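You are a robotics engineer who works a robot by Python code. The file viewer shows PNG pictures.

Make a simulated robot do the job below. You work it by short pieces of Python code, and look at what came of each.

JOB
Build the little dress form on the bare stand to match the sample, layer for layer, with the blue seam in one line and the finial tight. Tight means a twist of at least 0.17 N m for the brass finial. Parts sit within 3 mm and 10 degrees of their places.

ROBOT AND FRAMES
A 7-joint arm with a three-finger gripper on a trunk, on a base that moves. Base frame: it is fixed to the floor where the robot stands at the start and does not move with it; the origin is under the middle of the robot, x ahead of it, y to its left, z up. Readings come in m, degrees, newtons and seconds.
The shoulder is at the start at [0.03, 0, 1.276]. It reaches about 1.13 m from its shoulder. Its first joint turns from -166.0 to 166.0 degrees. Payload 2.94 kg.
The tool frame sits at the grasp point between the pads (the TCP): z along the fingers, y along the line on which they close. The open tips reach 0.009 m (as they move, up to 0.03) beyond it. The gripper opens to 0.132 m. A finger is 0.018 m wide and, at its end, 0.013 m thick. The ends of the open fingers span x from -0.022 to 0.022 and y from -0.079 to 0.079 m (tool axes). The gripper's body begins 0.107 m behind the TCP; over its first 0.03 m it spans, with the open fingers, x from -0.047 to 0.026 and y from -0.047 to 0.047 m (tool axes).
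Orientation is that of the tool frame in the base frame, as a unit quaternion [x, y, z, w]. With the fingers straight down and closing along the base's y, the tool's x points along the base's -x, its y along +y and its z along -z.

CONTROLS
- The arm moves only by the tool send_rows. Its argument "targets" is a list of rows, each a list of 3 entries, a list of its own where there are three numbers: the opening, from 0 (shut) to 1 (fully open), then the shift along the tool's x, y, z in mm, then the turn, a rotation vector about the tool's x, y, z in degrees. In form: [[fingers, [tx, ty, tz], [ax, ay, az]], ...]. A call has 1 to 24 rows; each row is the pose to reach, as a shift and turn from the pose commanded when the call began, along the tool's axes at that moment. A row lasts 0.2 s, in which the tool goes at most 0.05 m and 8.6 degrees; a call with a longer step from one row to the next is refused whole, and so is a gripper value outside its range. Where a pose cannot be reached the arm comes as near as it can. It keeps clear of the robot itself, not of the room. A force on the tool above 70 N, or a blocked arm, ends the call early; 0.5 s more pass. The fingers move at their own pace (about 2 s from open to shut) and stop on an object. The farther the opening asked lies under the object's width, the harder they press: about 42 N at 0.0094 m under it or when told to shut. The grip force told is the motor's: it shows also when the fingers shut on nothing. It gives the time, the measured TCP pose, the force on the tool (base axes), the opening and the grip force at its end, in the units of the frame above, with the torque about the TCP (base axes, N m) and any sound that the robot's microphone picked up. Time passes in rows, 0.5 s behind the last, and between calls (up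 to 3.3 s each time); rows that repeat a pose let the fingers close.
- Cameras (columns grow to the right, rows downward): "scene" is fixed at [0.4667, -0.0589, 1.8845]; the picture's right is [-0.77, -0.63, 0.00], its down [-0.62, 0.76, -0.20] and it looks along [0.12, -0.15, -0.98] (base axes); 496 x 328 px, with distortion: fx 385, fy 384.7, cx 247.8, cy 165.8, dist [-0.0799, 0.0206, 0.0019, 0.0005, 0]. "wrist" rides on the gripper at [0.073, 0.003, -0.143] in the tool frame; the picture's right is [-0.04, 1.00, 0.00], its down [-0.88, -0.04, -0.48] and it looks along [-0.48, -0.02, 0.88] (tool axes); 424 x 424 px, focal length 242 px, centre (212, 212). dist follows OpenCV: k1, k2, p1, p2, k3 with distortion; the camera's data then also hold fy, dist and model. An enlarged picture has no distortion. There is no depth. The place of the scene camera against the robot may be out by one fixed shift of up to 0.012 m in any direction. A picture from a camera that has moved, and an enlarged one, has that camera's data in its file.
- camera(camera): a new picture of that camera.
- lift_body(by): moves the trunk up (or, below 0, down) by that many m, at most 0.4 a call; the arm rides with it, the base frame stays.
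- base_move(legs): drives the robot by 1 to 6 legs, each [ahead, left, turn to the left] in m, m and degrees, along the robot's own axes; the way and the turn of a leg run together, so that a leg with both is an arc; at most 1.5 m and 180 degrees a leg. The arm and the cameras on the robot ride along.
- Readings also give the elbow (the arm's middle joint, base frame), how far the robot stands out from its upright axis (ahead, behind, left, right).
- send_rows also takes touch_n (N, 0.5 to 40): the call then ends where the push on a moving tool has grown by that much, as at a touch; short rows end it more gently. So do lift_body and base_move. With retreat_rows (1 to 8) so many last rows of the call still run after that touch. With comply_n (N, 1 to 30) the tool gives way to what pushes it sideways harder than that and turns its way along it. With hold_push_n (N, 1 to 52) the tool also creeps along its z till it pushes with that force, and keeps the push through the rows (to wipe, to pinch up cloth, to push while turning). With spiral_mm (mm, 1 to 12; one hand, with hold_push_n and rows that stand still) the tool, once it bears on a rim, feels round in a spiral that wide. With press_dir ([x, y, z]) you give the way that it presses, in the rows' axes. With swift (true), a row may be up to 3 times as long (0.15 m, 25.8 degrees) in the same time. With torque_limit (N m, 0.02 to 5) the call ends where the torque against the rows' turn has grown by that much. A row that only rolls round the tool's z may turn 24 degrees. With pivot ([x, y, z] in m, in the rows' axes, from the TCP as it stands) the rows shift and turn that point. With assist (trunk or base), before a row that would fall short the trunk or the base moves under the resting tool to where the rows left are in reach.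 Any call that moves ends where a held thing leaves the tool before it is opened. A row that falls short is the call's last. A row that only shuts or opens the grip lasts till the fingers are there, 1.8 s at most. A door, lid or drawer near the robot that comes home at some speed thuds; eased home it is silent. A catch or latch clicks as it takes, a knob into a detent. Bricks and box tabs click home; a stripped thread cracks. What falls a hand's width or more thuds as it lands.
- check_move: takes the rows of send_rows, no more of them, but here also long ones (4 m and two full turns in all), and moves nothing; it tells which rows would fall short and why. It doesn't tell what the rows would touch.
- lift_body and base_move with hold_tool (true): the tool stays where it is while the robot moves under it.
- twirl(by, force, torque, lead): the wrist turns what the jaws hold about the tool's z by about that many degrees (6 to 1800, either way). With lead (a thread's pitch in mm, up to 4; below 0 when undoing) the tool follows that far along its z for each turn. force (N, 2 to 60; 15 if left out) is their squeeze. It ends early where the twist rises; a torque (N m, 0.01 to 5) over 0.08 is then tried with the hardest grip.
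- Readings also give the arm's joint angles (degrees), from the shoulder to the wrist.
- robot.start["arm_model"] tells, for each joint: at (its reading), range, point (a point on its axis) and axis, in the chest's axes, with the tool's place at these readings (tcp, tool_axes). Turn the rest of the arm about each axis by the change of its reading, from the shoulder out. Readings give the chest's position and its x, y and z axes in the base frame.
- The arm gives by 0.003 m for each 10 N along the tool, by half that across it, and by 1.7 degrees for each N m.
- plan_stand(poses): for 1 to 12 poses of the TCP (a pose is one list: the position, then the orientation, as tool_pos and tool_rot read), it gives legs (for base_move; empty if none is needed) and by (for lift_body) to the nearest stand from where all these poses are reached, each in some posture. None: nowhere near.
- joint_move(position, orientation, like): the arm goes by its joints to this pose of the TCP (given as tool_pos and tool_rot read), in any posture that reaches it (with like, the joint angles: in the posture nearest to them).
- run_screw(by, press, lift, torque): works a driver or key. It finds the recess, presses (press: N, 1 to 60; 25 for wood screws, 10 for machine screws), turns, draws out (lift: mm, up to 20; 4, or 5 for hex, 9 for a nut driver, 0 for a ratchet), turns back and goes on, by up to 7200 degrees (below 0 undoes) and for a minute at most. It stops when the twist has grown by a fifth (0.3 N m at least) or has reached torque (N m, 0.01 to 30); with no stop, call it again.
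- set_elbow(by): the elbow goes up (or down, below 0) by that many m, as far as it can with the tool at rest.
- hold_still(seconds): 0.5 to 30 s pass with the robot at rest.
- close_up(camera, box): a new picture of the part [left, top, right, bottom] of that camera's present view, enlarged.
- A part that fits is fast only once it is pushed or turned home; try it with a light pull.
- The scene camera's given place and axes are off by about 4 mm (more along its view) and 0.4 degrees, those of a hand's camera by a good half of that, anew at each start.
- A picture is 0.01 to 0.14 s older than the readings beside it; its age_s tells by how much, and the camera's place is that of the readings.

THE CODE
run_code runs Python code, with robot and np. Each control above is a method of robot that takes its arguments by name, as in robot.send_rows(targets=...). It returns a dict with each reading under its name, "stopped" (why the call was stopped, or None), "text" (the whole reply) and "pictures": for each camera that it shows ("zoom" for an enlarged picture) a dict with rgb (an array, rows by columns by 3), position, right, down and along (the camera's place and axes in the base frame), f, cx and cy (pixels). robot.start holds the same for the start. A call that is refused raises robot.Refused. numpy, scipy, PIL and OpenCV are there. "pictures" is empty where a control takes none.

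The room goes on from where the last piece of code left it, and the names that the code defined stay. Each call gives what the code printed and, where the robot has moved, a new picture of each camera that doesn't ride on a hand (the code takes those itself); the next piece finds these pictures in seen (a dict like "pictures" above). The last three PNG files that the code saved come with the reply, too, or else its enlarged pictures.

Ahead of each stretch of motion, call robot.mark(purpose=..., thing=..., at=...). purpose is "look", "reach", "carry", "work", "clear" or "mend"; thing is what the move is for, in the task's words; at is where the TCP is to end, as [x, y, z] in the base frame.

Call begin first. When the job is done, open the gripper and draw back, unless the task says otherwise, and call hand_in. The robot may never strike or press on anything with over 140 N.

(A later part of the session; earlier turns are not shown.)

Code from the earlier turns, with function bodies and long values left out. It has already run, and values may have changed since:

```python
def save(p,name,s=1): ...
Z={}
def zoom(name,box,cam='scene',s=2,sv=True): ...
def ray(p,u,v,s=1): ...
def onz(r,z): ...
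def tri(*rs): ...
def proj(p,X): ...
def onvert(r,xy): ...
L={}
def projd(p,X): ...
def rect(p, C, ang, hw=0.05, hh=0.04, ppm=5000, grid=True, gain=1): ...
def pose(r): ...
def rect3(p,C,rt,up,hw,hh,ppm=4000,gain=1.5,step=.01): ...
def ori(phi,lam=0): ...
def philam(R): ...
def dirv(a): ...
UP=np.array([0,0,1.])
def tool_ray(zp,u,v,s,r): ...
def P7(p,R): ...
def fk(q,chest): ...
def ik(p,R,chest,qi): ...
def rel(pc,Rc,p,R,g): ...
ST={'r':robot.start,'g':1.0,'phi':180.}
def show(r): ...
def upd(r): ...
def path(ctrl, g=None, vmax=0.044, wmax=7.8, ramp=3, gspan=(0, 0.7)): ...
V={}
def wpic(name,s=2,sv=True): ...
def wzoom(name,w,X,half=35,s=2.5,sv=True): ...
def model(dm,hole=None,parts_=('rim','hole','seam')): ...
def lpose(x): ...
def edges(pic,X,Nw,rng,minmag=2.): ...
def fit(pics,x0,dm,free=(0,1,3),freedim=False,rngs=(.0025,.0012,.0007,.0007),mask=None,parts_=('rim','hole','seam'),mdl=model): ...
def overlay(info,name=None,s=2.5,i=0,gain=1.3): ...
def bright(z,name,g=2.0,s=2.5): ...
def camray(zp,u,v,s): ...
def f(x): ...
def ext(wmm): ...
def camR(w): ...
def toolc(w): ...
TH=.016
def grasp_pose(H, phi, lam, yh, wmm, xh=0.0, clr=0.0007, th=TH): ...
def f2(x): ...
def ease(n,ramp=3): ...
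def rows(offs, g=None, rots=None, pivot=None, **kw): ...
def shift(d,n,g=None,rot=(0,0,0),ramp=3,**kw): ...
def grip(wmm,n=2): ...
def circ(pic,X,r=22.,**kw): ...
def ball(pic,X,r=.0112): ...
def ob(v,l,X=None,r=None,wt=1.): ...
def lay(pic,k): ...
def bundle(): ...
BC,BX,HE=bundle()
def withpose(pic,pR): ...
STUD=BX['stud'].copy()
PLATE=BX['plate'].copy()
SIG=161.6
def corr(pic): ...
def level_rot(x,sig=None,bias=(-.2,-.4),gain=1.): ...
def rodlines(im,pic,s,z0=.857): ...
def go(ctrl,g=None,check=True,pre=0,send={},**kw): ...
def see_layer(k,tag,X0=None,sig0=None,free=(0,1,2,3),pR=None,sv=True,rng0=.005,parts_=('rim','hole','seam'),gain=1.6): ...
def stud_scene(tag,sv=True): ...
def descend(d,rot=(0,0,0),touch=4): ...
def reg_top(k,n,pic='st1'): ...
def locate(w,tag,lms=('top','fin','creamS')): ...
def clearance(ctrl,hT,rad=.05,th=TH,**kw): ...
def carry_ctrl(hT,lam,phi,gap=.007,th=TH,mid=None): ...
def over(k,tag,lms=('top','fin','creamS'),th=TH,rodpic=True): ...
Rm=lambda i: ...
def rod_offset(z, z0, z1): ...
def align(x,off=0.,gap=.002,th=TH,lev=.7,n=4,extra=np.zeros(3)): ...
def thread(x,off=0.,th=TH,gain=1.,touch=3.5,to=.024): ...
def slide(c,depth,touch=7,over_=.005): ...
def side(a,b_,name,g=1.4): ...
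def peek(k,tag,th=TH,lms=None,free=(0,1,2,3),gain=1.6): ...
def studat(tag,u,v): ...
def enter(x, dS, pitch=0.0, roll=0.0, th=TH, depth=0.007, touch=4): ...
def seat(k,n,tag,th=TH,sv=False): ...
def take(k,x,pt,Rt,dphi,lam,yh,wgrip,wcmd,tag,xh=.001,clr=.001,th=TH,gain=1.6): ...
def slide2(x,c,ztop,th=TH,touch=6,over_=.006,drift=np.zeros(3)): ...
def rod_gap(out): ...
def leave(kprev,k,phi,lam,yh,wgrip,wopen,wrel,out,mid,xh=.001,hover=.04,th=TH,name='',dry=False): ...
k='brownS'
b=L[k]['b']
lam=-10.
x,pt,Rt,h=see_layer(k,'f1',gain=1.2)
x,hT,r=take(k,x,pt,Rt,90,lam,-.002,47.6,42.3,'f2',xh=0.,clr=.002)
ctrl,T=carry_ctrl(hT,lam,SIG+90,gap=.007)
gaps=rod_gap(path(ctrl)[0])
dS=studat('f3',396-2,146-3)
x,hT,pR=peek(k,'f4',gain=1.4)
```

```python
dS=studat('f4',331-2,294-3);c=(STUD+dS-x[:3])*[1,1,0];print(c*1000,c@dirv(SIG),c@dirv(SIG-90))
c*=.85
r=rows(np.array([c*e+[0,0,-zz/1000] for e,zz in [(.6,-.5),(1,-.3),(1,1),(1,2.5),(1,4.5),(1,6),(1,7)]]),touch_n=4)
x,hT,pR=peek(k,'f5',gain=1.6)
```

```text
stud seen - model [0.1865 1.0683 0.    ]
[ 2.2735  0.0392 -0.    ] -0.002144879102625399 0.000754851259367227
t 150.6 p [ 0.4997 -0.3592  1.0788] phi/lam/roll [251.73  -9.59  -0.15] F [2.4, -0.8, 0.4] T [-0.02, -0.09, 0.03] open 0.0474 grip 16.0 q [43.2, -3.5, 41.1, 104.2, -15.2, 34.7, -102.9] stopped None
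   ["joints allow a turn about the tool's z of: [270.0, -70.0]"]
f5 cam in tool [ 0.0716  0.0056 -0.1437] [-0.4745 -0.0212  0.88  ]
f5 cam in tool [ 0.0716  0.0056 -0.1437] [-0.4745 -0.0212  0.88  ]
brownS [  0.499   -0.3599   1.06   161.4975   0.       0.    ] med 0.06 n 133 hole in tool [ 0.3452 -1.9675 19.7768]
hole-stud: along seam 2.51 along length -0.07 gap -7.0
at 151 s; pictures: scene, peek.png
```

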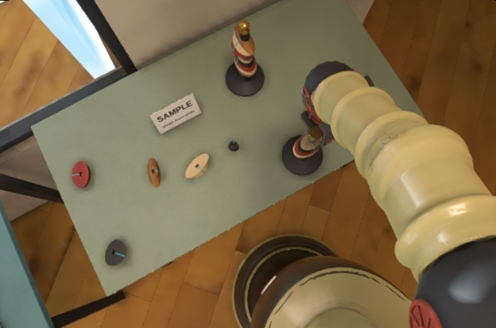

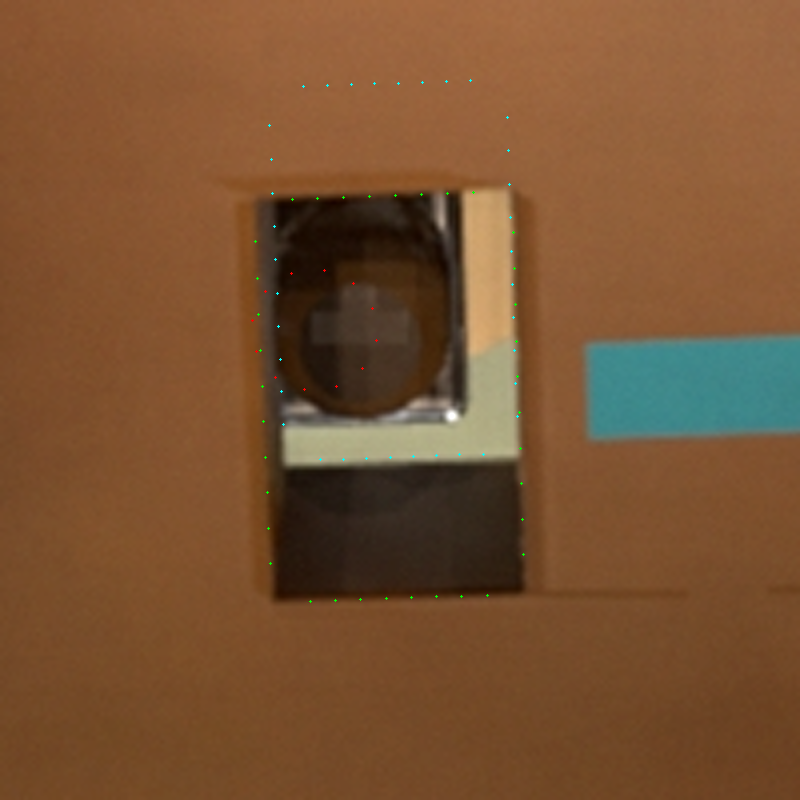

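```python
dS=studat('f5',361-2,345-3);c=(STUD+dS-x[:3])*[1,1,0];print(c@dirv(SIG),c@dirv(SIG-90))
r=slide2(x,c-.0004*dirv(SIG),PLATE[2]+6*TH,drift=np.array([.0004,.0006,0]),touch=7)
x=seat(k,6,'f6');save(V['f6'],'w.png',1.2)
```

```text
stud seen - model [-1.2078  0.8851  0.    ]
-0.0010891957335381567 0.0005260926083759848
slide [ 1.5791  0.0291 -0.    ] 106.76062924433849
t 157.7 p [ 0.5021 -0.3581  0.9724] phi/lam/roll [251.86  -9.64   0.19] F [-3.4, -1.1, 0.0] T [-0.03, 0.07, -0.03] open 0.0474 grip 15.8 q [42.8, 5.5, 48.5, 99.8, -22.5, 23.8, -94.3] stopped stopped in row 18: the force on the tool changed by as much as was asked; the commanded pose now lies on the row's line, as far along as the tool got
   ["joints allow a turn about the tool's z of: [270.0, -80.0]", "stopped in row 18: the force on the tool changed by as much as was asked; the commanded pose now lies on the row's line, as far along as the tool got"]
f6 cam in tool [ 0.0717  0.0043 -0.1444] [-0.473  -0.0208  0.8808]
f6 cam in tool [ 0.0717  0.0043 -0.1444] [-0.473  -0.0208  0.8808]
brownS [  0.5024  -0.3592   0.9539 161.6692   0.       0.    ] med 0.07 n 97 hole in tool [ 0.1291 -1.9585 20.1109]
top - wanted mm [0.9441 1.4617 0.6482]
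at 158 s; pictures: scene, w.png
```

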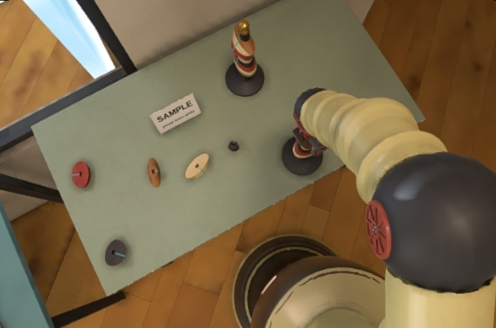

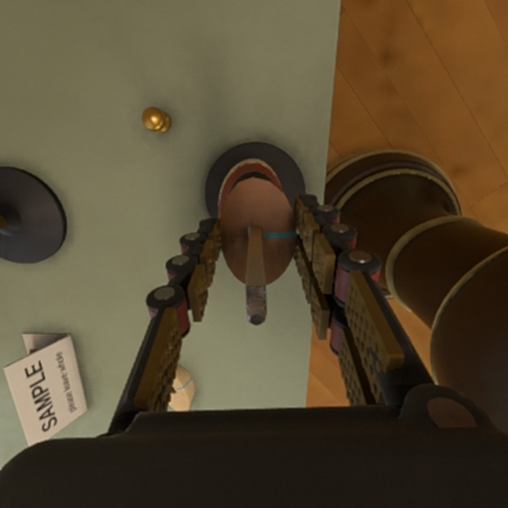

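```python
k='darkBig';b=L[k]['b'];print(b);lam=-14.;print(ST['phi'])
leave('small brown layer',k,(b[3]+90)%360,lam,-.0056,57.5,73,63,[.02*dirv(71.6)+[0,0,.04],.11*dirv(71.6)+[0,0,.045]],[[.66,.03,.95,280,lam]],name='large dark layer')
stud_scene('st6',sv=False);TOP=reg_top('brownS',6,'st6')
x,pt,Rt,h=see_layer(k,'g1',gain=2.)
```

```text
[   0.7394    0.2097    0.7778 -158.1839    0.        0.       37.9156   34.1762   23.2669   12.8201    8.7049]
251.6
gaps (rod, sample) mm [(30, 196), (30, 196), (53, 198), (89, 204), (127, 217), (154, 237), (186, 261), (222, 283), (261, 306), (300, 333), (340, 363), (381, 396), (421, 430), (461, 462), (498, 494), (533, 526), (552, 543), (557, 547)]
t 158.7 p [ 0.5026 -0.3576  0.9705] phi/lam/roll [251.86  -9.73   0.25] F [0.4, -0.5, 0.6] T [-0.01, 0.01, 0.01] open 0.0627 grip 0.0 q [42.7, 5.4, 48.4, 99.9, -22.4, 23.8, -94.3] stopped None
   ['mean force: [-1.44, -0.44, 0.48]', "joints allow a turn about the tool's z of: [270.0, -80.0]"]
t 163.5 p [0.7317 0.2123 0.8329] phi/lam/roll [291.89 -13.96  -0.28] F [-0.3, 0.0, -0.7] T [0.01, 0.01, 0.0] open 0.0729 grip 0.0 q [-28.5, 34.2, 48.1, 69.6, -26.9, 32.2, -60.0] stopped None
   ["joints allow a turn about the tool's z of: [240.0, -110.0]"]
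stud moved mm [-0.1916 -0.5206  0.    ] [[1.15, -0.66, 0.92], [1.16, -0.32, 0.99]]
on stand brownS [0.0004 0.0001 0.096 ] 160.96703116236623 0.12994497323605037
g1 cam in tool [ 0.0714  0.004  -0.1469] [-0.4753 -0.0171  0.8796]
darkBig [   0.7367    0.2131    0.7776 -158.1814    0.        0.    ] med 0.12 n 133 hole in tool [-9.3349 -6.5559 58.3349]
at 164 s; pictures: scene, g1f.png
```

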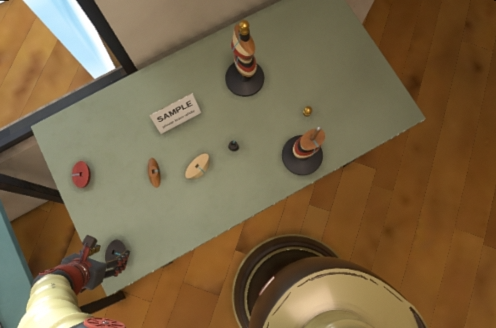

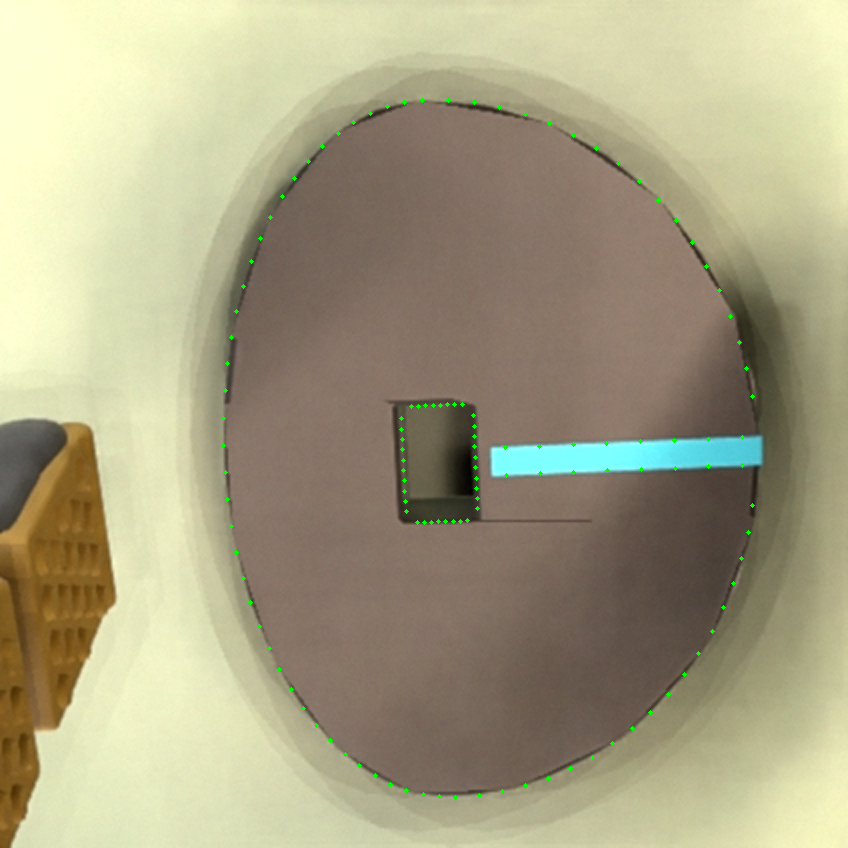

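```python
L[k]['b'][7]+=.4;L[k]['b'][8]-=.4;x[:3]-=.0004*dirv(x[3])
x,hT,r=take(k,x,pt,Rt,90,lam,-.0058,57.5,52.3,'g2',xh=0.,clr=.002)
assert r['grip_force']>10 and abs(r['opening']-.0572)<.003
ctrl,T=carry_ctrl(hT,lam,SIG+90,gap=.010);ctrl[-1][:3]=list(T-.002*dirv(71.6));assert clearance(ctrl,hT)>.005
gaps=rod_gap(path(ctrl)[0]);assert min(g[1] for g in gaps)>30
robot.mark(purpose='carry',thing='large dark layer',at=[.505,-.357,.988])
go(ctrl);print(T)
x,hT,pR=peek(k,'g3',gain=2.)
```

```text
descend [  1.2143   0.0307 -40.1488] [ 0.0265 -0.0008  0.0705] wanted hole [ 0.     -5.8    19.2835]
t 165.8 p [0.7319 0.2112 0.7943] phi/lam/roll [291.89 -14.05  -0.35] F [0.6, -0.2, 0.5] T [-0.03, 0.0, 0.0] open 0.0729 grip 0.0 q [-28.5, 38.8, 48.6, 66.5, -28.5, 30.3, -58.1] stopped None
   ["joints allow a turn about the tool's z of: [240.0, -120.0]"]
t 167.3 p [0.7315 0.211  0.7946] phi/lam/roll [291.88 -14.11  -0.25] F [-0.7, -0.3, 3.0] T [-0.03, -0.02, 0.04] open 0.0571 grip 16.6 q [-28.5, 38.7, 48.6, 66.5, -28.5, 30.3, -58.1] stopped None
   ['mean force: [0.22, 0.05, 0.27]', "joints allow a turn about the tool's z of: [240.0, -120.0]"]
g2 cam in tool [ 0.0713  0.0043 -0.145 ] [-0.4755 -0.0197  0.8795]
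darkBig [   0.7361    0.2113    0.7761 -158.1824    0.        0.    ] med 0.12 n 133 hole in tool [ 0.0224 -5.7795 20.8303]
rows 19 least height over the stud when near 10.0
t 172.3 p [ 0.4974 -0.3527  1.0976] phi/lam/roll [252.05 -14.15   0.07] F [0.3, 0.5, 0.0] T [0.0, -0.02, -0.01] open 0.0571 grip 16.7 q [40.4, -6.5, 40.4, 106.2, -22.5, 36.2, -94.7] stopped None
   ["joints allow a turn about the tool's z of: [270.0, -80.0]"]
[ 0.4975 -0.354   1.0972]
g3 cam in tool [ 0.0729  0.0049 -0.1448] [-0.4733 -0.0238  0.8806]
g3 cam in tool [ 0.0729  0.0049 -0.1448] [-0.4733 -0.0238  0.8806]
darkBig [  0.5004  -0.3574   1.079  161.7592   0.       0.    ] med 0.12 n 133 hole in tool [-0.0315 -5.7366 21.029 ]
hole-stud: along seam 1.98 along length 2.80 gap 12.0
at 172 s; pictures: scene, peek.png
```

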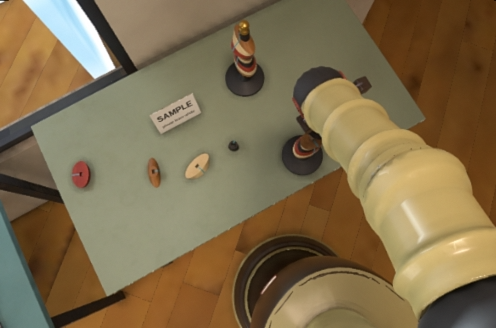

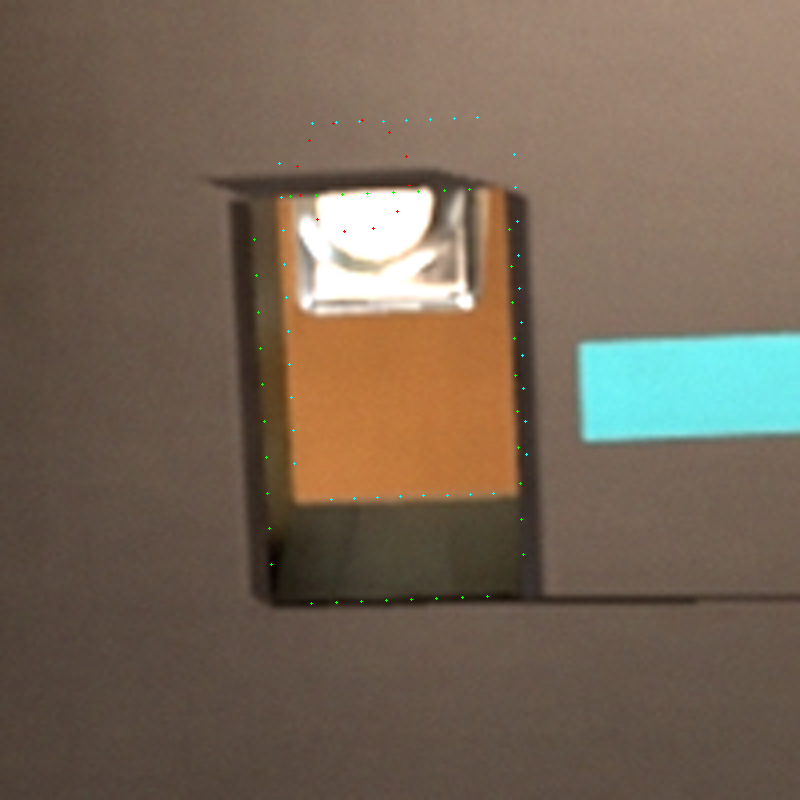

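```python
dS=studat('g3',375+1,204-2)
enter(x,dS,depth=.006)
x,hT,pR=peek(k,'g4',gain=2.)
```

```text
stud seen - model [-0.4209  1.162   0.    ]
enter [ 0.57   -2.1212 -0.    ] 11.958572005241086 [ 0.      0.     -0.1592]
t 174.0 p [ 0.5001 -0.357   1.0804] phi/lam/roll [251.54 -14.16   0.  ] F [0.2, -0.8, -0.5] T [0.0, -0.02, 0.0] open 0.0571 grip 16.6 q [40.7, -4.7, 41.5, 105.3, -23.4, 34.6, -93.3] stopped None
   ["joints allow a turn about the tool's z of: [270.0, -80.0]"]
g4 cam in tool [ 0.0732  0.0044 -0.144 ] [-0.4759 -0.0205  0.8792]
g4 cam in tool [ 0.0732  0.0044 -0.144 ] [-0.4759 -0.0205  0.8792]
darkBig [  0.5031  -0.3615   1.061  161.4397   0.       0.    ] med 0.15 n 133 hole in tool [-0.1873 -5.7264 21.1587]
hole-stud: along seam -1.85 along length -0.31 gap -6.0
at 174 s; pictures: scene, peek.png
```

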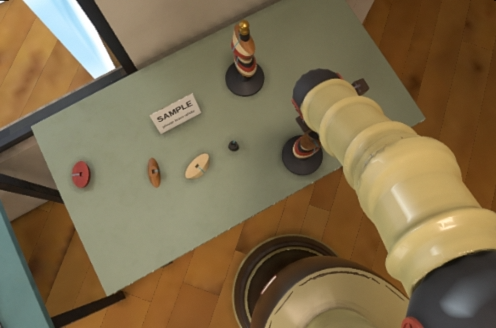

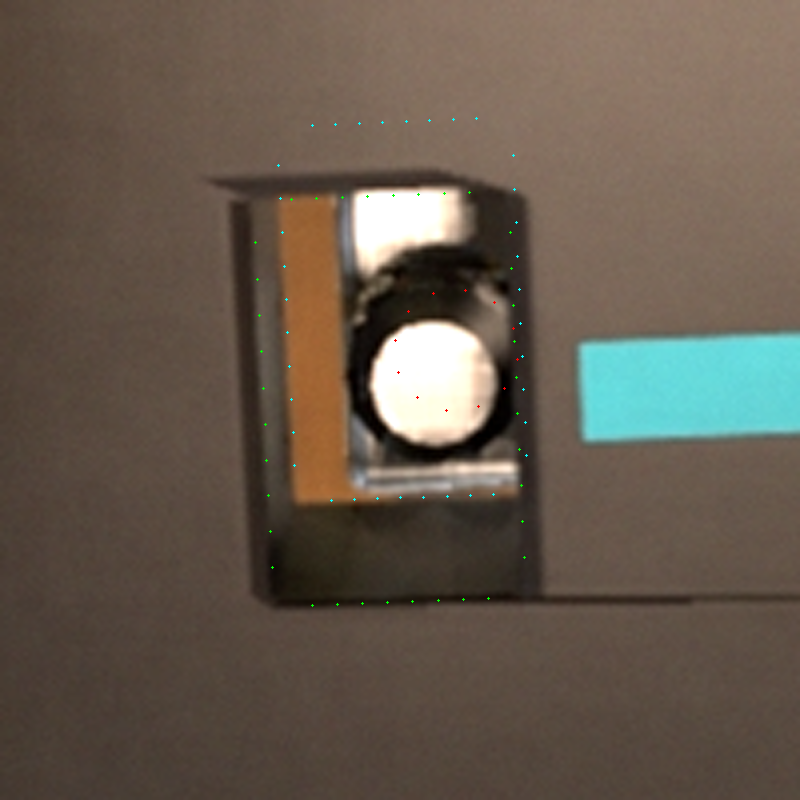

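```python
dS=studat('g4',435+1,382-2);c=(STUD+dS-x[:3])*[1,1,0];print(c@dirv(SIG),c@dirv(SIG-90))
r=slide2(x,c*.8,PLATE[2]+7*TH,drift=np.array([.0003,.0003,0]),touch=7)
x=seat(k,7,'g5');save(V['g5'],'w.png',1.2)
```

```text
stud seen - model [0.955  0.6992 0.    ]
0.001161116097433178 0.001271318624378324
slide [-0.5604  1.2583 -0.    ] 91.71212540263596
t 180.4 p [ 0.4992 -0.3553  0.9863] phi/lam/roll [251.54 -14.16   0.  ] F [-3.5, 1.0, -0.8] T [0.04, 0.01, -0.02] open 0.0571 grip 16.7 q [40.4, 2.0, 49.3, 101.4, -32.0, 25.4, -83.2] stopped stopped in row 18: the force on the tool changed by as much as was asked; the commanded pose now lies on the row's line, as far along as the tool got
   ["joints allow a turn about the tool's z of: [270.0, -100.0]", "stopped in row 18: the force on the tool changed by as much as was asked; the commanded pose now lies on the row's line, as far along as the tool got"]
g5 cam in tool [ 0.0728  0.0046 -0.1444] [-0.4761 -0.0192  0.8792]
g5 cam in tool [ 0.0728  0.0046 -0.1444] [-0.4761 -0.0192  0.8792]
darkBig [  0.502   -0.3592   0.9672 161.6891   0.       0.    ] med 0.11 n 97 hole in tool [-0.2301 -5.7722 21.125 ]
top - wanted mm [ 0.5985  1.4644 -2.0715]
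at 180 s; pictures: scene, w.png
```

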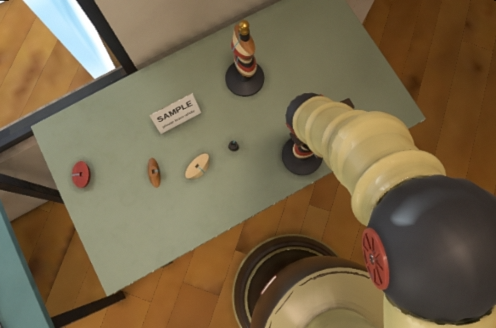

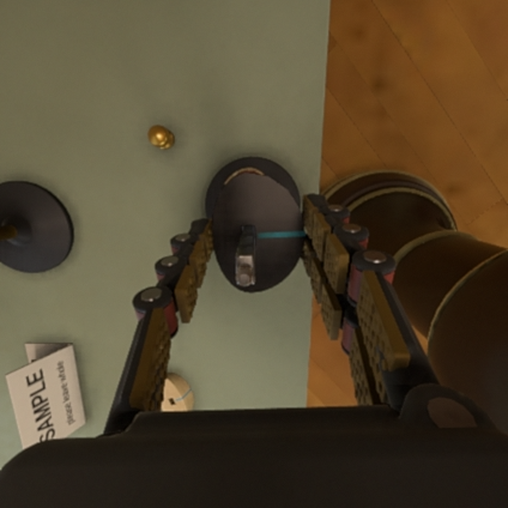

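```python
k='redA';b=L[k]['b'];b[7]=28.1;b[8]=22.6;b[:3]-=.0009*dirv(b[3]);print(b);lam=-11.;print(ST['phi'])
leave('large dark layer',k,(b[3]-90)%360,lam,.0047,55,71,71,[.02*dirv(71.6)+[0,0,.04],.11*dirv(71.6)+[0,0,.045]],[[.78,-.03,.97,292,lam]],name='bust red layer')
stud_scene('st7',sv=False);TOP=reg_top('darkBig',7,'st7')
x,pt,Rt,h=see_layer(k,'h1',gain=1.4)
```

```text
[ 0.9715  0.1069  0.7778 45.6509  0.      0.     40.6999 28.1    22.6    12.5048  6.0752]
251.6
gaps (rod, sample) mm [(26, 199), (27, 199), (53, 201), (89, 199), (124, 200), (155, 209), (189, 224), (225, 230), (262, 243), (301, 260), (341, 280), (382, 305), (422, 334), (463, 366), (503, 396), (543, 423), (581, 451), (603, 467), (608, 472)]
t 181.5 p [ 0.4992 -0.356   0.9865] phi/lam/roll [251.52 -14.03   0.19] F [0.2, -0.4, -0.3] T [-0.02, 0.03, 0.04] open 0.0708 grip 0.0 q [40.4, 2.0, 49.3, 101.4, -32.0, 25.4, -83.2] stopped None
   ['mean force: [-1.14, 0.66, 0.64]', "joints allow a turn about the tool's z of: [270.0, -100.0]"]
t 186.6 p [0.9711 0.1168 0.8344] phi/lam/roll [315.47 -11.21   0.12] F [-0.3, 0.9, -0.5] T [-0.01, 0.0, 0.04] open 0.0708 grip 0.0 q [-12.4, 61.5, 23.6, 47.0, -14.0, 42.3, -113.2] stopped None
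   ["joints allow a turn about the tool's z of: [280.0, -50.0]"]
stud moved mm [-0.1521 -0.5616  0.    ] [[1.13, -0.79, 0.67], [1.2, -0.38, 0.99]]
on stand darkBig [ 0.0002 -0.      0.112 ] 161.59998276236112 0.10607212693551958
h1 cam in tool [ 0.0711  0.0041 -0.1451] [-0.4759 -0.0202  0.8793]
redA [ 0.9696  0.1093  0.7773 45.92    0.      0.    ] med 0.09 n 133 hole in tool [-3.5152  4.9722 59.5834]
at 187 s; pictures: scene, h1f.png
```

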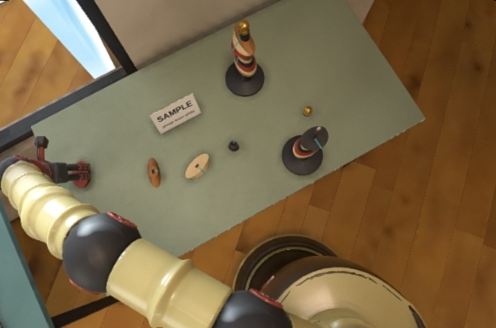

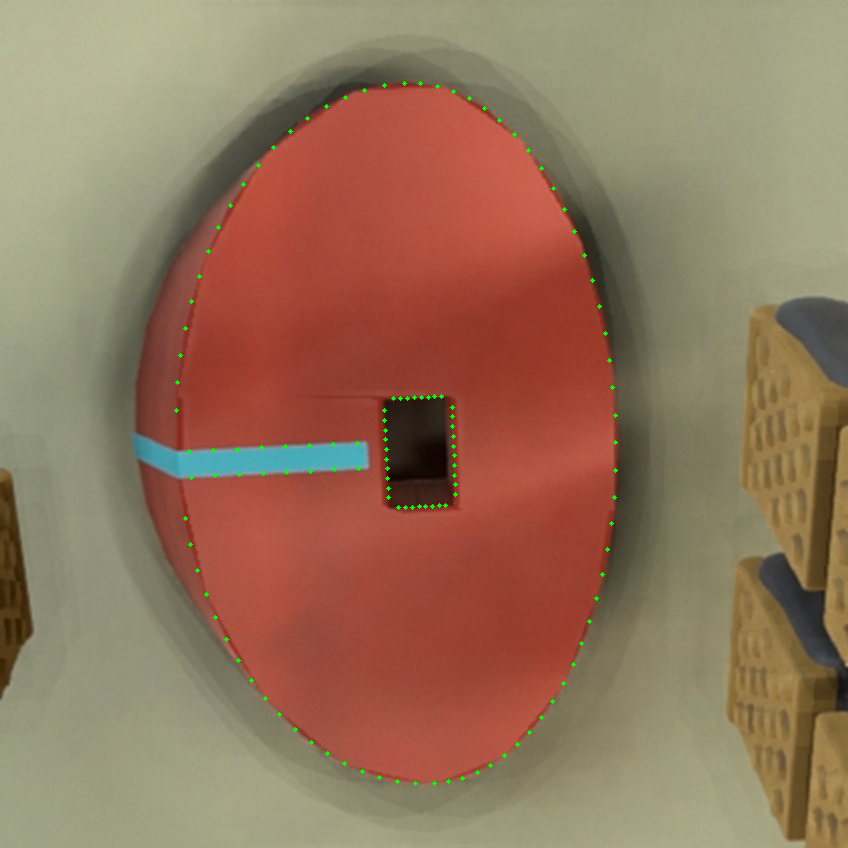

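```python
x,hT,r=take(k,x,pt,Rt,-90,lam,.0047,55,49.8,'h2',xh=0.,clr=.0015)
assert r['grip_force']>10 and abs(r['opening']-.055)<.003
robot.mark(purpose='carry',thing='bust red layer',at=[.503,-.362,1.004])
shift([0,0,.03],3,ramp=2)
x,pt,Rt,h=see_layer(k,'h3',X0=x[:3]+[0,0,.03],sig0=x[3],gain=1.3,sv=False)
side('h2z','h3z','f.png')
```

```text
descend [  2.9534  -3.69   -41.4453] [0.3409 0.0122 0.5717] wanted hole [ 0.     4.7   17.989]
t 188.8 p [0.9724 0.1095 0.7949] phi/lam/roll [316.51 -11.08  -0.1 ] F [0.4, 0.6, -0.4] T [0.0, -0.01, 0.02] open 0.0708 grip 0.1 q [-11.8, 66.1, 23.1, 44.2, -14.0, 40.5, -114.5] stopped None
   ["joints allow a turn about the tool's z of: [290.0, -50.0]"]
t 190.4 p [0.9728 0.1095 0.7951] phi/lam/roll [316.51 -11.08  -0.1 ] F [0.3, 0.0, 1.5] T [0.03, -0.02, -0.03] open 0.0547 grip 16.8 q [-11.8, 66.2, 23.0, 44.2, -14.0, 40.6, -114.5] stopped None
   ['mean force: [0.23, -0.19, 0.26]', "joints allow a turn about the tool's z of: [290.0, -50.0]"]
h2 cam in tool [ 0.0705  0.0014 -0.1447] [-0.4739 -0.0212  0.8803]
redA [ 0.9693  0.1089  0.7772 45.991   0.      0.    ] med 0.09 n 133 hole in tool [-1.8946  4.5596 19.2312]
t 191.4 p [0.9741 0.1117 0.8244] phi/lam/roll [316.46 -11.13   0.01] F [0.3, -1.2, 0.3] T [0.01, -0.02, -0.03] open 0.053 grip 11.4 q [-11.9, 62.8, 23.3, 46.4, -13.8, 41.6, -114.8] stopped None
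   ["joints allow a turn about the tool's z of: [290.0, -50.0]"]
h3 cam in tool [ 0.0717  0.0037 -0.1448] [-0.4752 -0.0202  0.8796]
redA [ 0.9702  0.1093  0.8051 46.3761  0.      0.    ] med 0.10 n 133 hole in tool [-2.1811  3.6142 21.0421]
at 191 s; pictures: scene, f.png
```

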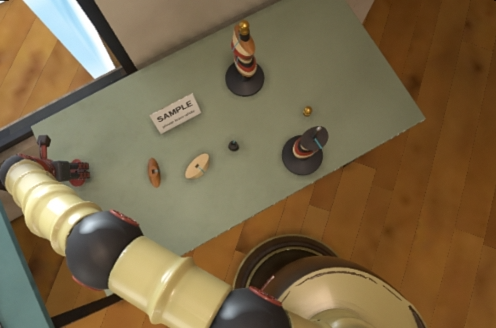

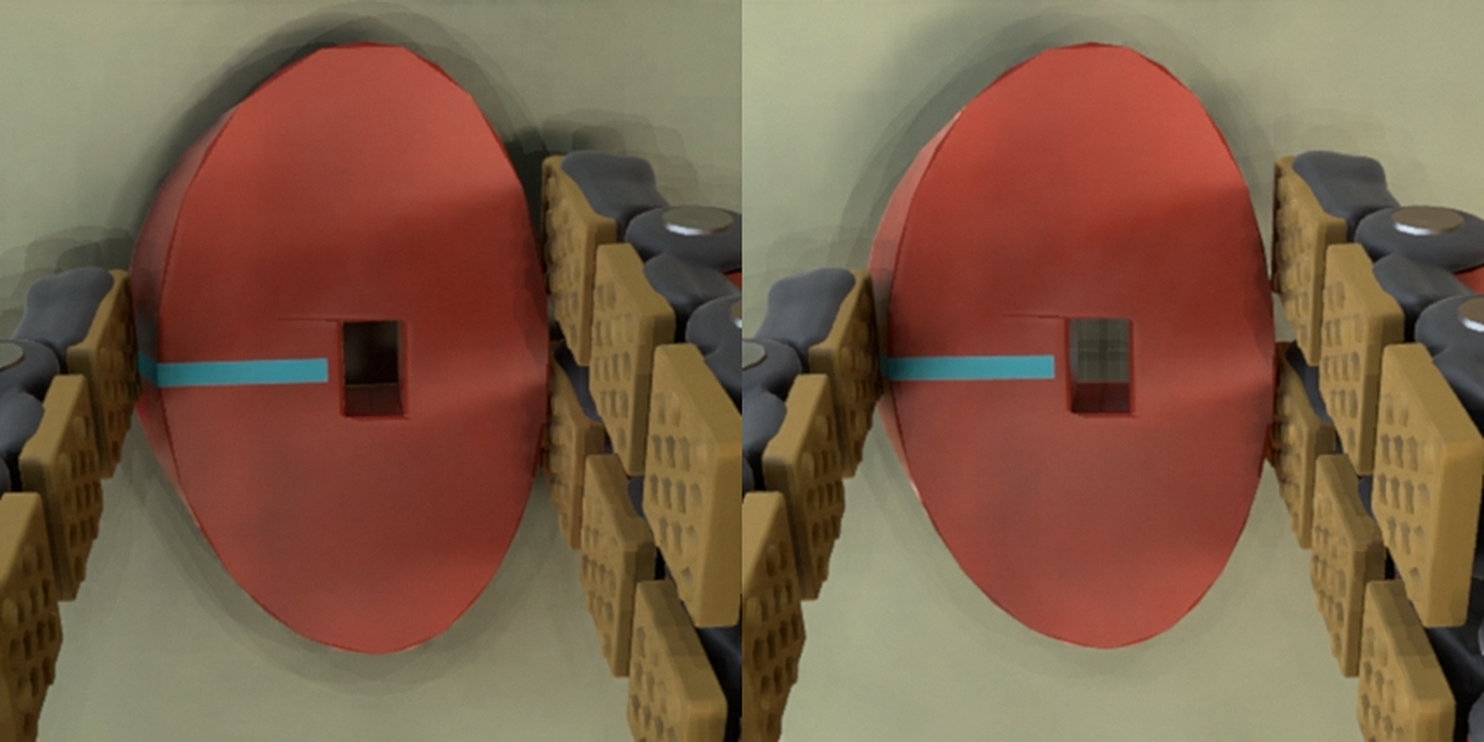

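```python
r=upd(robot.hold_still(seconds=1.0))
x,pt,Rt,h=see_layer(k,'h4',X0=x[:3],sig0=x[3],gain=1.3,sv=False)
side('h3z','h4z','f.png')
```

```text
t 192.4 p [0.9744 0.1118 0.824 ] phi/lam/roll [316.46 -11.13   0.01] F [0.1, 0.9, 0.0] T [0.01, 0.01, 0.02] open 0.053 grip 11.7 q [-11.9, 62.8, 23.2, 46.3, -13.8, 41.7, -114.8] stopped None
   ['mean force: [-0.1, 0.1, -0.53]']
h4 cam in tool [ 0.0717  0.0036 -0.1449] [-0.4753 -0.0195  0.8795]
redA [ 0.9705  0.1094  0.8048 46.3721  0.      0.    ] med 0.08 n 133 hole in tool [-2.1903  3.6048 21.0554]
at 192 s; pictures: scene, f.png
```

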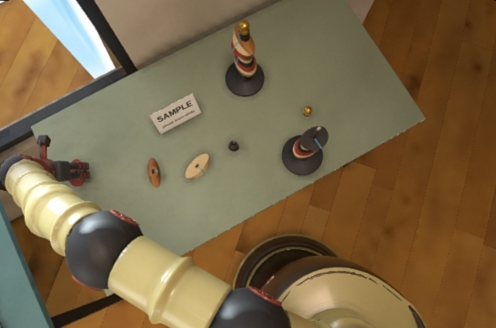

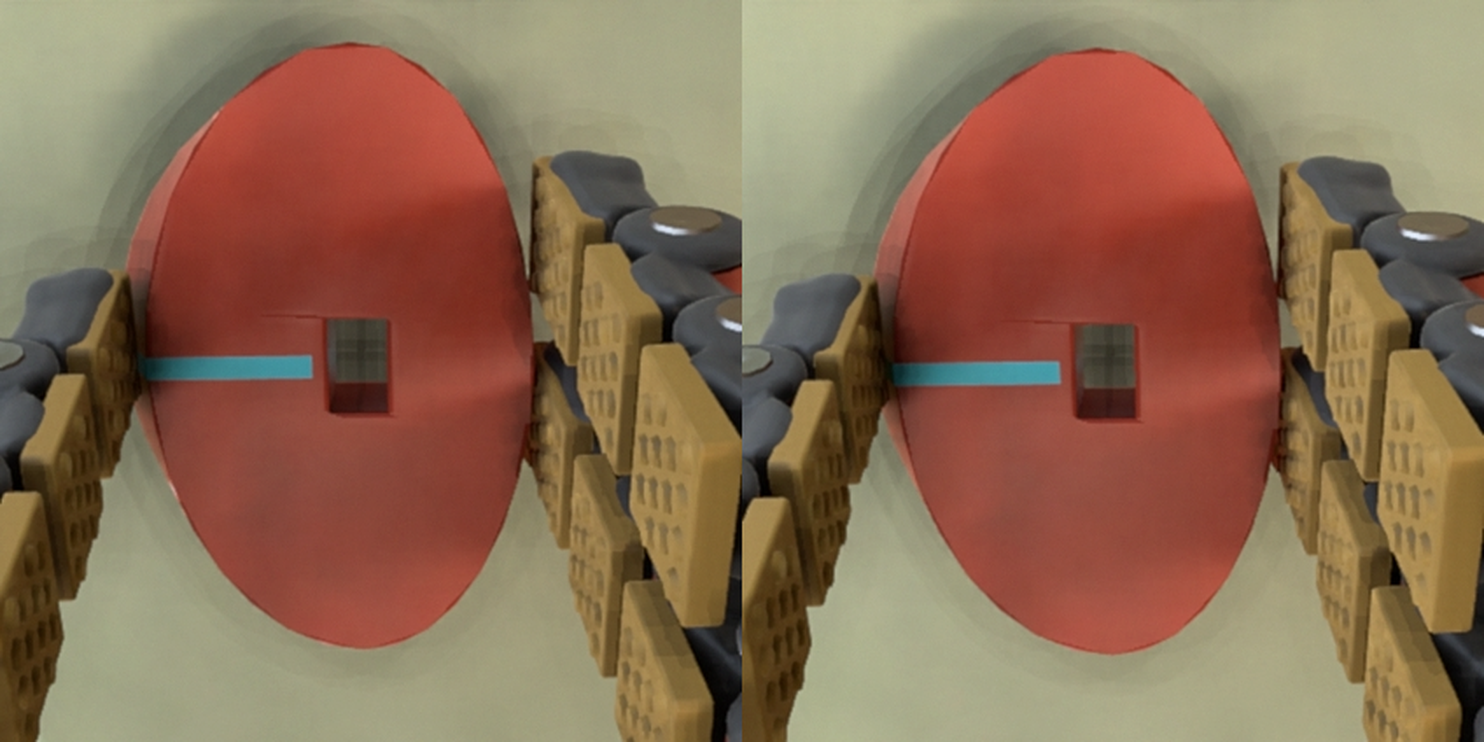

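```python
hT=h
robot.mark(purpose='mend',thing='bust red layer',at=[.973,.11,.797])
zs=[6,14,20,22,22.5,23,23.5,24.5,25.5,26.5,27.5,28.5];an=[3,10,18,26,34,42,50,50,50,50,50,50]
r=rows(np.array([[0,0,-zz/1000] for zz in zs]),rots=np.array([[0,0,-a] for a in an]),pivot=hT,touch_n=3)
ST['phi']=266.5
grip(98,1)
sig=philam(pose(ST['r'])[1])[0]+90-360;pt,Rt=toolc(withpose(*(lambda w:(w,corr(w)))(wpic('h5',sv=False))))
x,pt,Rt,h=see_layer(k,'h5',X0=onz((pt+Rt.apply(hT),UP),.7775),sig0=sig,gain=1.3)
lam=-18.
G,RG,hh=grasp_pose(x[:3],x[3],lam,0,81,xh=0.,clr=.0015);print(G,hh,pt)
print(robot.check_move(targets=[rel(*pose(ST['r']),G,RG,.74)])['text'])
```

```text
t 195.4 p [0.9765 0.11   0.7986] phi/lam/roll [266.35 -11.28  -0.12] F [-0.6, -1.4, 0.6] T [-0.05, -0.03, 0.02] open 0.053 grip 11.4 q [-12.3, 76.9, 14.8, 32.8, -12.8, 58.6, -67.2] stopped stopped in row 12: the force on the tool changed by as much as was asked; the commanded pose now lies on the row's line, as far along as the tool got
   ["joints allow a turn about the tool's z of: [240.0, -100.0]", "stopped in row 12: the force on the tool changed by as much as was asked; the commanded pose now lies on the row's line, as far along as the tool got"]
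t 197.8 p [0.9771 0.1088 0.7994] phi/lam/roll [266.42 -11.37  -0.03] F [0.2, -0.8, -1.1] T [-0.02, -0.03, 0.0] open 0.0986 grip 0.1 q [-12.3, 76.8, 14.8, 32.9, -12.8, 58.7, -67.2] stopped None
   ['mean force: [-0.01, -0.12, 0.29]', "joints allow a turn about the tool's z of: [240.0, -100.0]"]
h5 cam in tool [ 0.0715  0.0054 -0.1438] [-0.4764 -0.0203  0.879 ]
h5 cam in tool [ 0.0715  0.0054 -0.1438] [-0.4764 -0.0203  0.879 ]
redA [ 0.9714  0.1107  0.7766 -4.2316  0.      0.    ] med 0.09 n 133 hole in tool [-2.8192  3.3387 23.5013]
[0.9662 0.111  0.7924] [0.     0.     0.0167] [0.9749 0.1123 0.8002]
every row is in reach
at 198 s; pictures: scene, h5f.png
```

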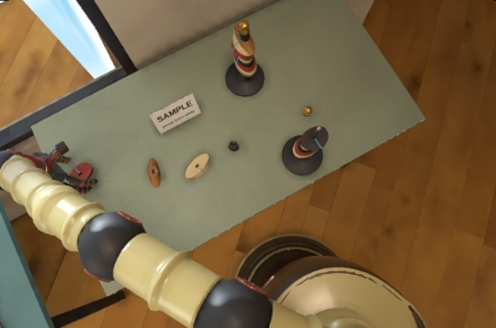

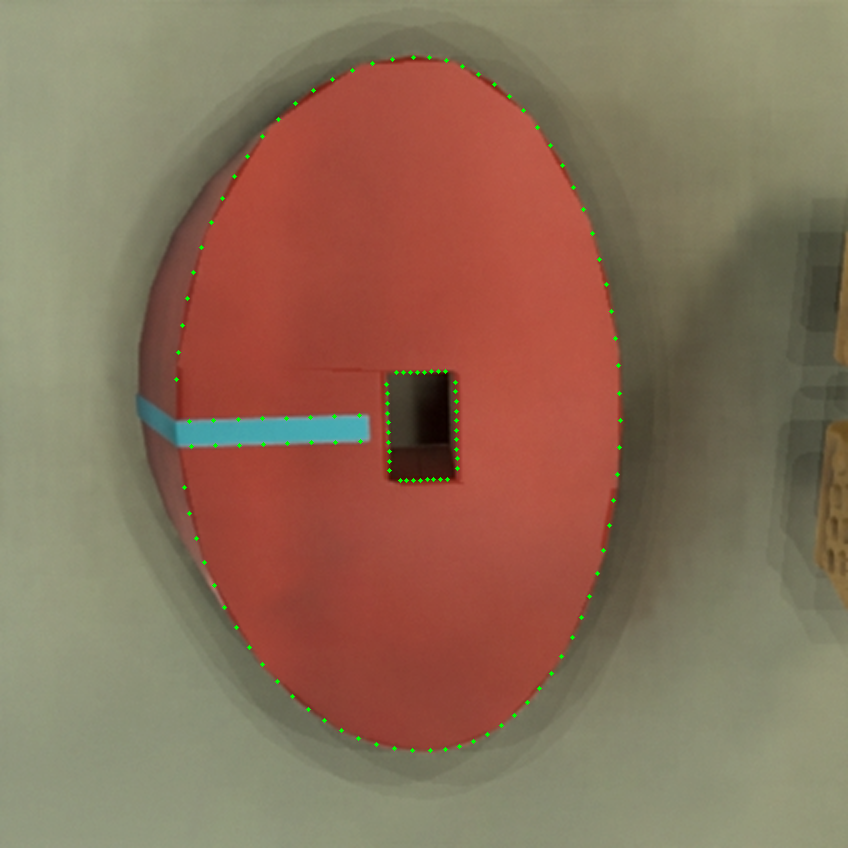

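```python
p,_=pose(ST['r']);off=p-pt
go([[*(p+[-.002,0,.012]),290,-13],[*(G+off+[0,0,.016]),x[3]%360,lam]],wmax=8.3,ramp=2)
x,pt,Rt,h=see_layer(k,'h6',X0=x[:3],sig0=x[3],gain=1.3,sv=False)
def descend(d,rot=(0,0,0),touch=4):
    n=np.linalg.norm(d);m=int(np.clip(n/.005,2,7));e=np.r_[np.linspace(0,1-.006/n,m+1)[1:],1-.003/n,1-.001/n,1]
    exy=np.minimum(1,e*2);return rows(np.c_[exy[:,None]*d[:2],e*d[2]],rots=exy[:,None]*np.array(rot,float),touch_n=touch)
x,hT,r=take(k,x,pt,Rt,0,lam,0,81,75.5,'h7',xh=0.,clr=.002)
bright(Z['h7z'],'f.png',1.4,2)
```

```text
t 200.7 p [0.9683 0.1089 0.8074] phi/lam/roll [355.7  -18.08   0.01] F [-0.5, 0.3, 0.3] T [-0.02, 0.02, 0.0] open 0.0986 grip 0.1 q [-10.2, 57.4, 26.5, 58.0, -12.6, 20.5, -154.5] stopped None
   ["joints allow a turn about the tool's z of: [330.0, -10.0]"]
h6 cam in tool [ 0.0719  0.003  -0.1441] [-0.4749 -0.0194  0.8799]
redA [ 0.9717  0.1088  0.7759 -4.2322  0.      0.    ] med 0.08 n 133 hole in tool [-4.2097 -0.3331 32.5191]
descend [  0.8488   0.1701 -15.8726] [0.1611 0.1601 0.1611] wanted hole [ 0.     0.    17.179]
t 202.2 p [0.9688 0.1082 0.791 ] phi/lam/roll [355.72 -17.96  -0.1 ] F [-0.3, -1.0, 0.9] T [0.0, 0.0, -0.01] open 0.0986 grip 0.1 q [-10.1, 59.5, 26.3, 56.6, -12.7, 20.2, -154.3] stopped None
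   ["joints allow a turn about the tool's z of: [330.0, -10.0]"]
t 204.1 p [0.9689 0.1084 0.7913] phi/lam/roll [355.59 -17.85   0.  ] F [-1.2, 0.0, 1.9] T [-0.01, 0.03, -0.01] open 0.0809 grip 18.4 q [-10.1, 59.6, 26.2, 56.5, -12.7, 20.4, -154.4] stopped None
   ['mean force: [-0.06, -0.08, 0.6]', "joints allow a turn about the tool's z of: [330.0, -10.0]"]
h7 cam in tool [ 0.0733  0.0025 -0.1446] [-0.4748 -0.0191  0.8799]
redA [ 0.972   0.1082  0.7766 -4.1918  0.      0.    ] med 0.12 n 132 hole in tool [-0.5708  0.2499 17.0066]
at 204 s; pictures: scene, f.png
```

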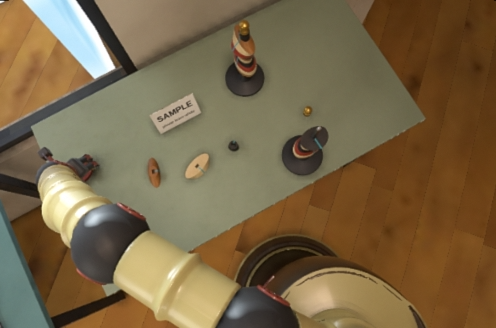

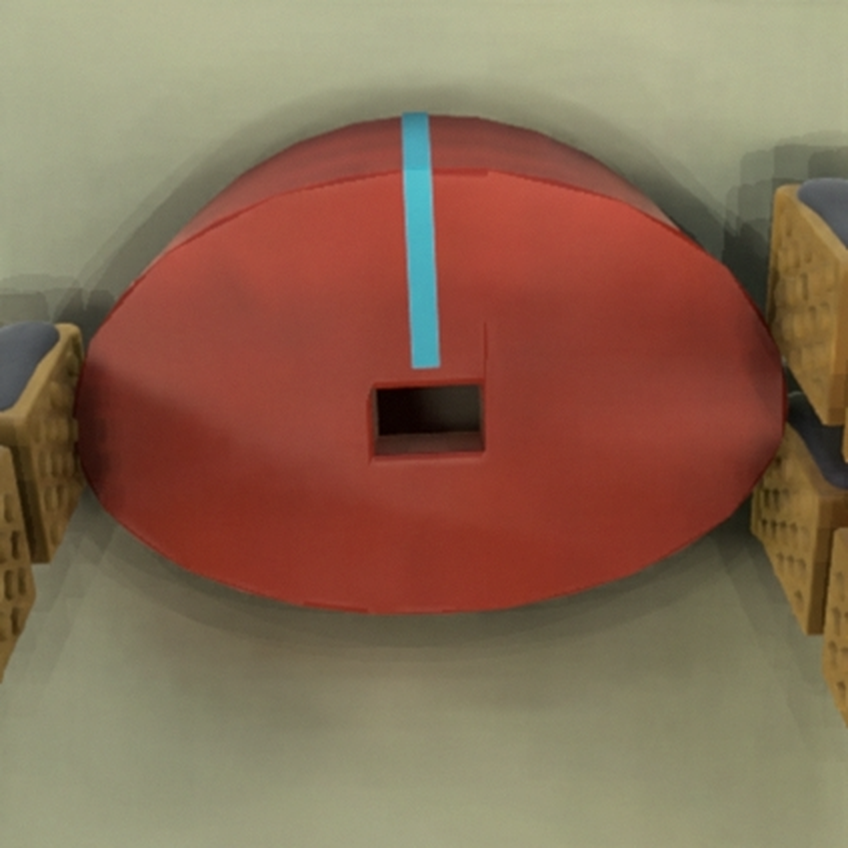

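```python
robot.mark(purpose='carry',thing='bust red layer',at=[.498,-.359,1.002])
r=shift([0,0,.035],3,ramp=2,rot=(0,0,-14));ST['phi']=341.7
x,pt,Rt,h=see_layer(k,'h8',X0=x[:3]+[0,0,.035],sig0=x[3]-14,gain=1.3,sv=False)
assert np.linalg.norm(h-hT)<.001 and r['grip_force']>15
hT=h;p,_=pose(ST['r']);T=STUD+[0,0,TH+.010]-ori(SIG,lam).apply(hT);u=(p-T)*[1,1,0];u/=np.linalg.norm(u)
ctrl=[[*(p-u*.02+[0,0,.10]),318,lam],[*(T+u*.25+[0,0,.03]),232,lam],[*(T+u*.03+[0,0,.02]),170,lam],[*T,SIG,lam]]
assert clearance(ctrl,hT,wmax=8.4,ramp=2)>.005
gaps=rod_gap(path(ctrl,wmax=8.4,ramp=2)[0]);print(gaps);assert min(g[1] for g in gaps)>30
go(ctrl,wmax=8.4,ramp=2);print(T)
x,hT,pR=peek(k,'h9',gain=1.6)
```

```text
t 205.2 p [0.9706 0.1086 0.8261] phi/lam/roll [341.98 -18.13  -0.31] F [0.0, -0.5, -0.8] T [0.01, 0.03, 0.0] open 0.0809 grip 17.3 q [-11.5, 55.8, 27.5, 56.5, -20.2, 25.2, -133.2] stopped None
   ["joints allow a turn about the tool's z of: [310.0, -40.0]"]
h8 cam in tool [ 0.0717  0.0021 -0.1462] [-0.477  -0.0197  0.8787]
redA [  0.9715   0.109    0.8121 -17.9325   0.       0.    ] med 0.11 n 133 hole in tool [-0.6335  0.1637 17.3124]
rows 23 least height over the stud when near 10.0
[(584, 467), (574, 450), (561, 431), (540, 410), (508, 388), (475, 367), (441, 347), (406, 327), (372, 307), (339, 284), (308, 247), (280, 215), (254, 189), (229, 170), (201, 161), (167, 159), (135, 153), (103, 156), (74, 164), (52, 178), (38, 186), (30, 198), (34, 200)]
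would fall short: row 23 (row 23: joint 7 at its end (1 is at the shoulder); short by 0.009 m and 212.0 degrees; another posture of the arm reaches the last pose; with assist the robot looks for a place from which the rows are in reach)
Traceback (most recent call last):
  File "code65", line 10, in <module>
    go(ctrl,wmax=8.4,ramp=2);print(T)
    ~~^^^^^^^^^^^^^^^^^^^^^^
  File "code28", line 9, in go
    if 'every row is in reach' not in t: print(t);raise Exception('reach')
                                                  ^^^^^^^^^^^^^^^^^^^^^^^^
Exception: reach
at 205 s; pictures: scene, 337_zoom.png
```

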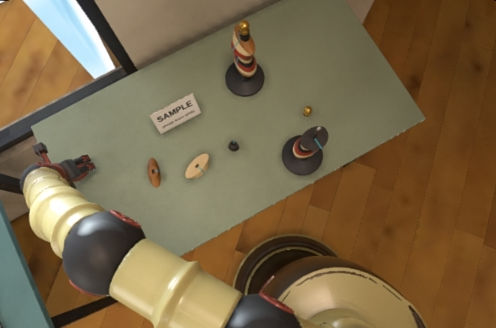

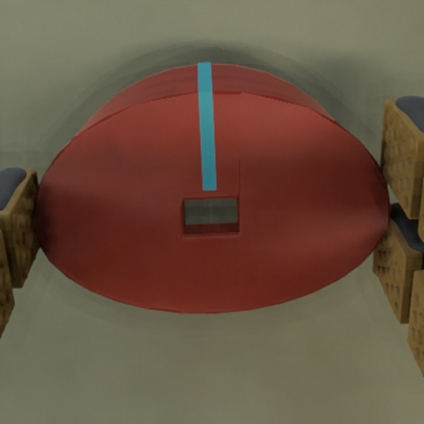

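```python
def unwrap(T):
    prev=np.zeros(3)
    for t in T:
        r=np.array(t[2]);n=np.linalg.norm(r)
        if n>90:
            r2=r*(1-360/n)
            if np.linalg.norm(r2-prev)<np.linalg.norm(r-prev): r=r2
        t[2]=[float(v) for v in r];prev=r
    return T
def go(ctrl,g=None,check=True,send={},**kw):
    out,phi=path(ctrl,g,**kw);pc,Rc=pose(ST['r'])
    nch=-(-len(out)//24);per=-(-len(out)//nch)
    if check:
        sub=out[::-nch][::-1]
        t=robot.check_move(targets=unwrap([rel(pc,Rc,*o) for o in sub]))['text']
        if 'every row is in reach' not in t: print(t);raise Exception('reach')
    for i in range(0,len(out),per):
        chk=out[i:i+per]
        r=robot.send_rows(targets=unwrap([rel(pc,Rc,*o) for o in chk]),**send);upd(r);ST['g']=chk[-1][2]
        if r['stopped']: break
        pc,Rc=chk[-1][:2]
    ST['phi']=phi
    return r
go(ctrl,wmax=8.4,ramp=2);print(T)
x,hT,pR=peek(k,'h9',gain=1.6)
```

```text
t 211.1 p [ 0.5027 -0.3625  1.0936] phi/lam/roll [161.36 -17.83  -0.01] F [-0.3, -0.8, -0.2] T [-0.02, 0.0, -0.01] open 0.0809 grip 18.0 q [43.9, 9.0, 35.8, 90.4, -8.6, 61.1, -20.2] stopped None
   ["joints allow a turn about the tool's z of: [190.0, -150.0]"]
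[ 0.5059 -0.3623  1.0937]
h9 cam in tool [ 0.075   0.0027 -0.145 ] [-0.4749 -0.0195  0.8799]
h9 cam in tool [ 0.075   0.0027 -0.145 ] [-0.4749 -0.0195  0.8799]
redA [  0.4985  -0.361    1.0794 161.7234   0.       0.    ] med 0.12 n 133 hole in tool [-0.8178  0.2217 17.3308]
hole-stud: along seam 2.61 along length -1.25 gap 12.4
at 211 s; pictures: scene, peek.png
```

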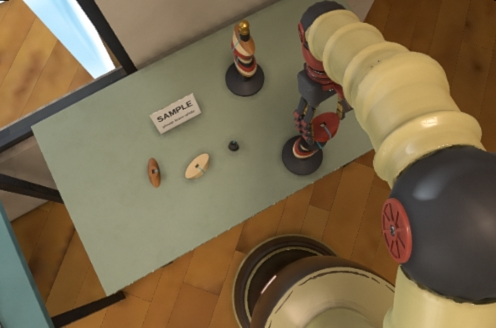

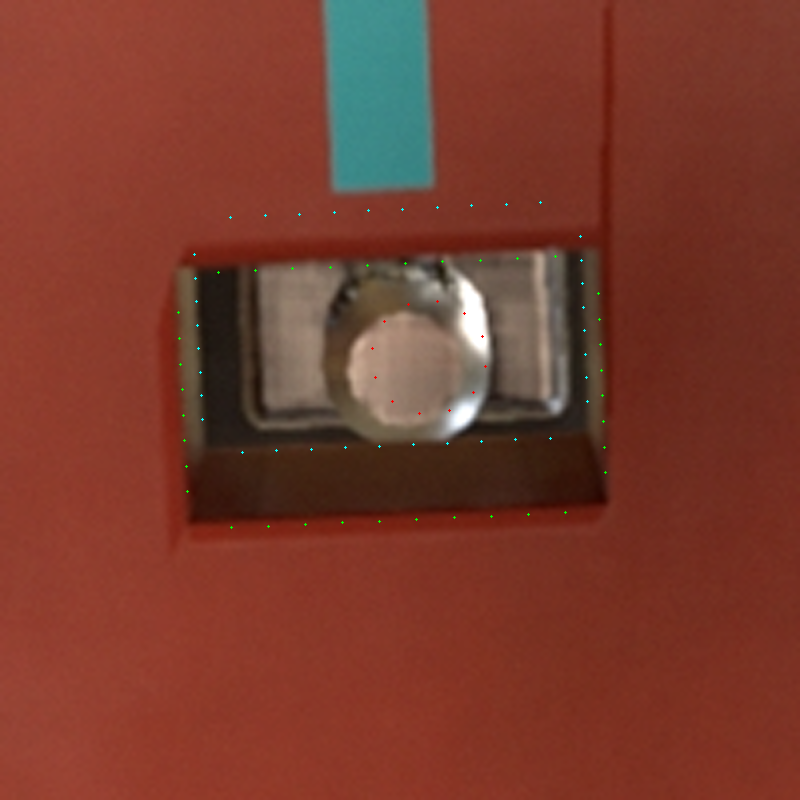

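```python
dS=studat('h9',404,373);e0=(np.array(ST['r']['tool_pos'])-T)*[1,1,0]
enter(x,dS+.3*e0,depth=.006)
x,hT,pR=peek(k,'h10',gain=1.6)
```

```text
stud seen - model [ 0.23   -1.0013  0.    ]
enter [ 2.1481 -0.7019 -0.    ] 12.381867943318747 [ 0.      0.     -0.1234]
t 212.8 p [ 0.5054 -0.3647  1.0764] phi/lam/roll [161.59 -17.84   0.02] F [0.5, 0.3, -1.2] T [0.03, 0.0, 0.01] open 0.0809 grip 17.8 q [43.9, 10.5, 36.5, 89.9, -8.7, 59.4, -19.9] stopped None
   ["joints allow a turn about the tool's z of: [190.0, -150.0]"]
h10 cam in tool [ 0.0747  0.0044 -0.1434] [-0.4729 -0.0198  0.881 ]
h10 cam in tool [ 0.0747  0.0044 -0.1434] [-0.4729 -0.0198  0.881 ]
redA [  0.5014  -0.3613   1.0602 161.871    0.       0.    ] med 0.10 n 133 hole in tool [-1.0323  0.3134 17.5889]
hole-stud: along seam -0.18 along length -0.68 gap -6.8
at 213 s; pictures: scene, peek.png
```

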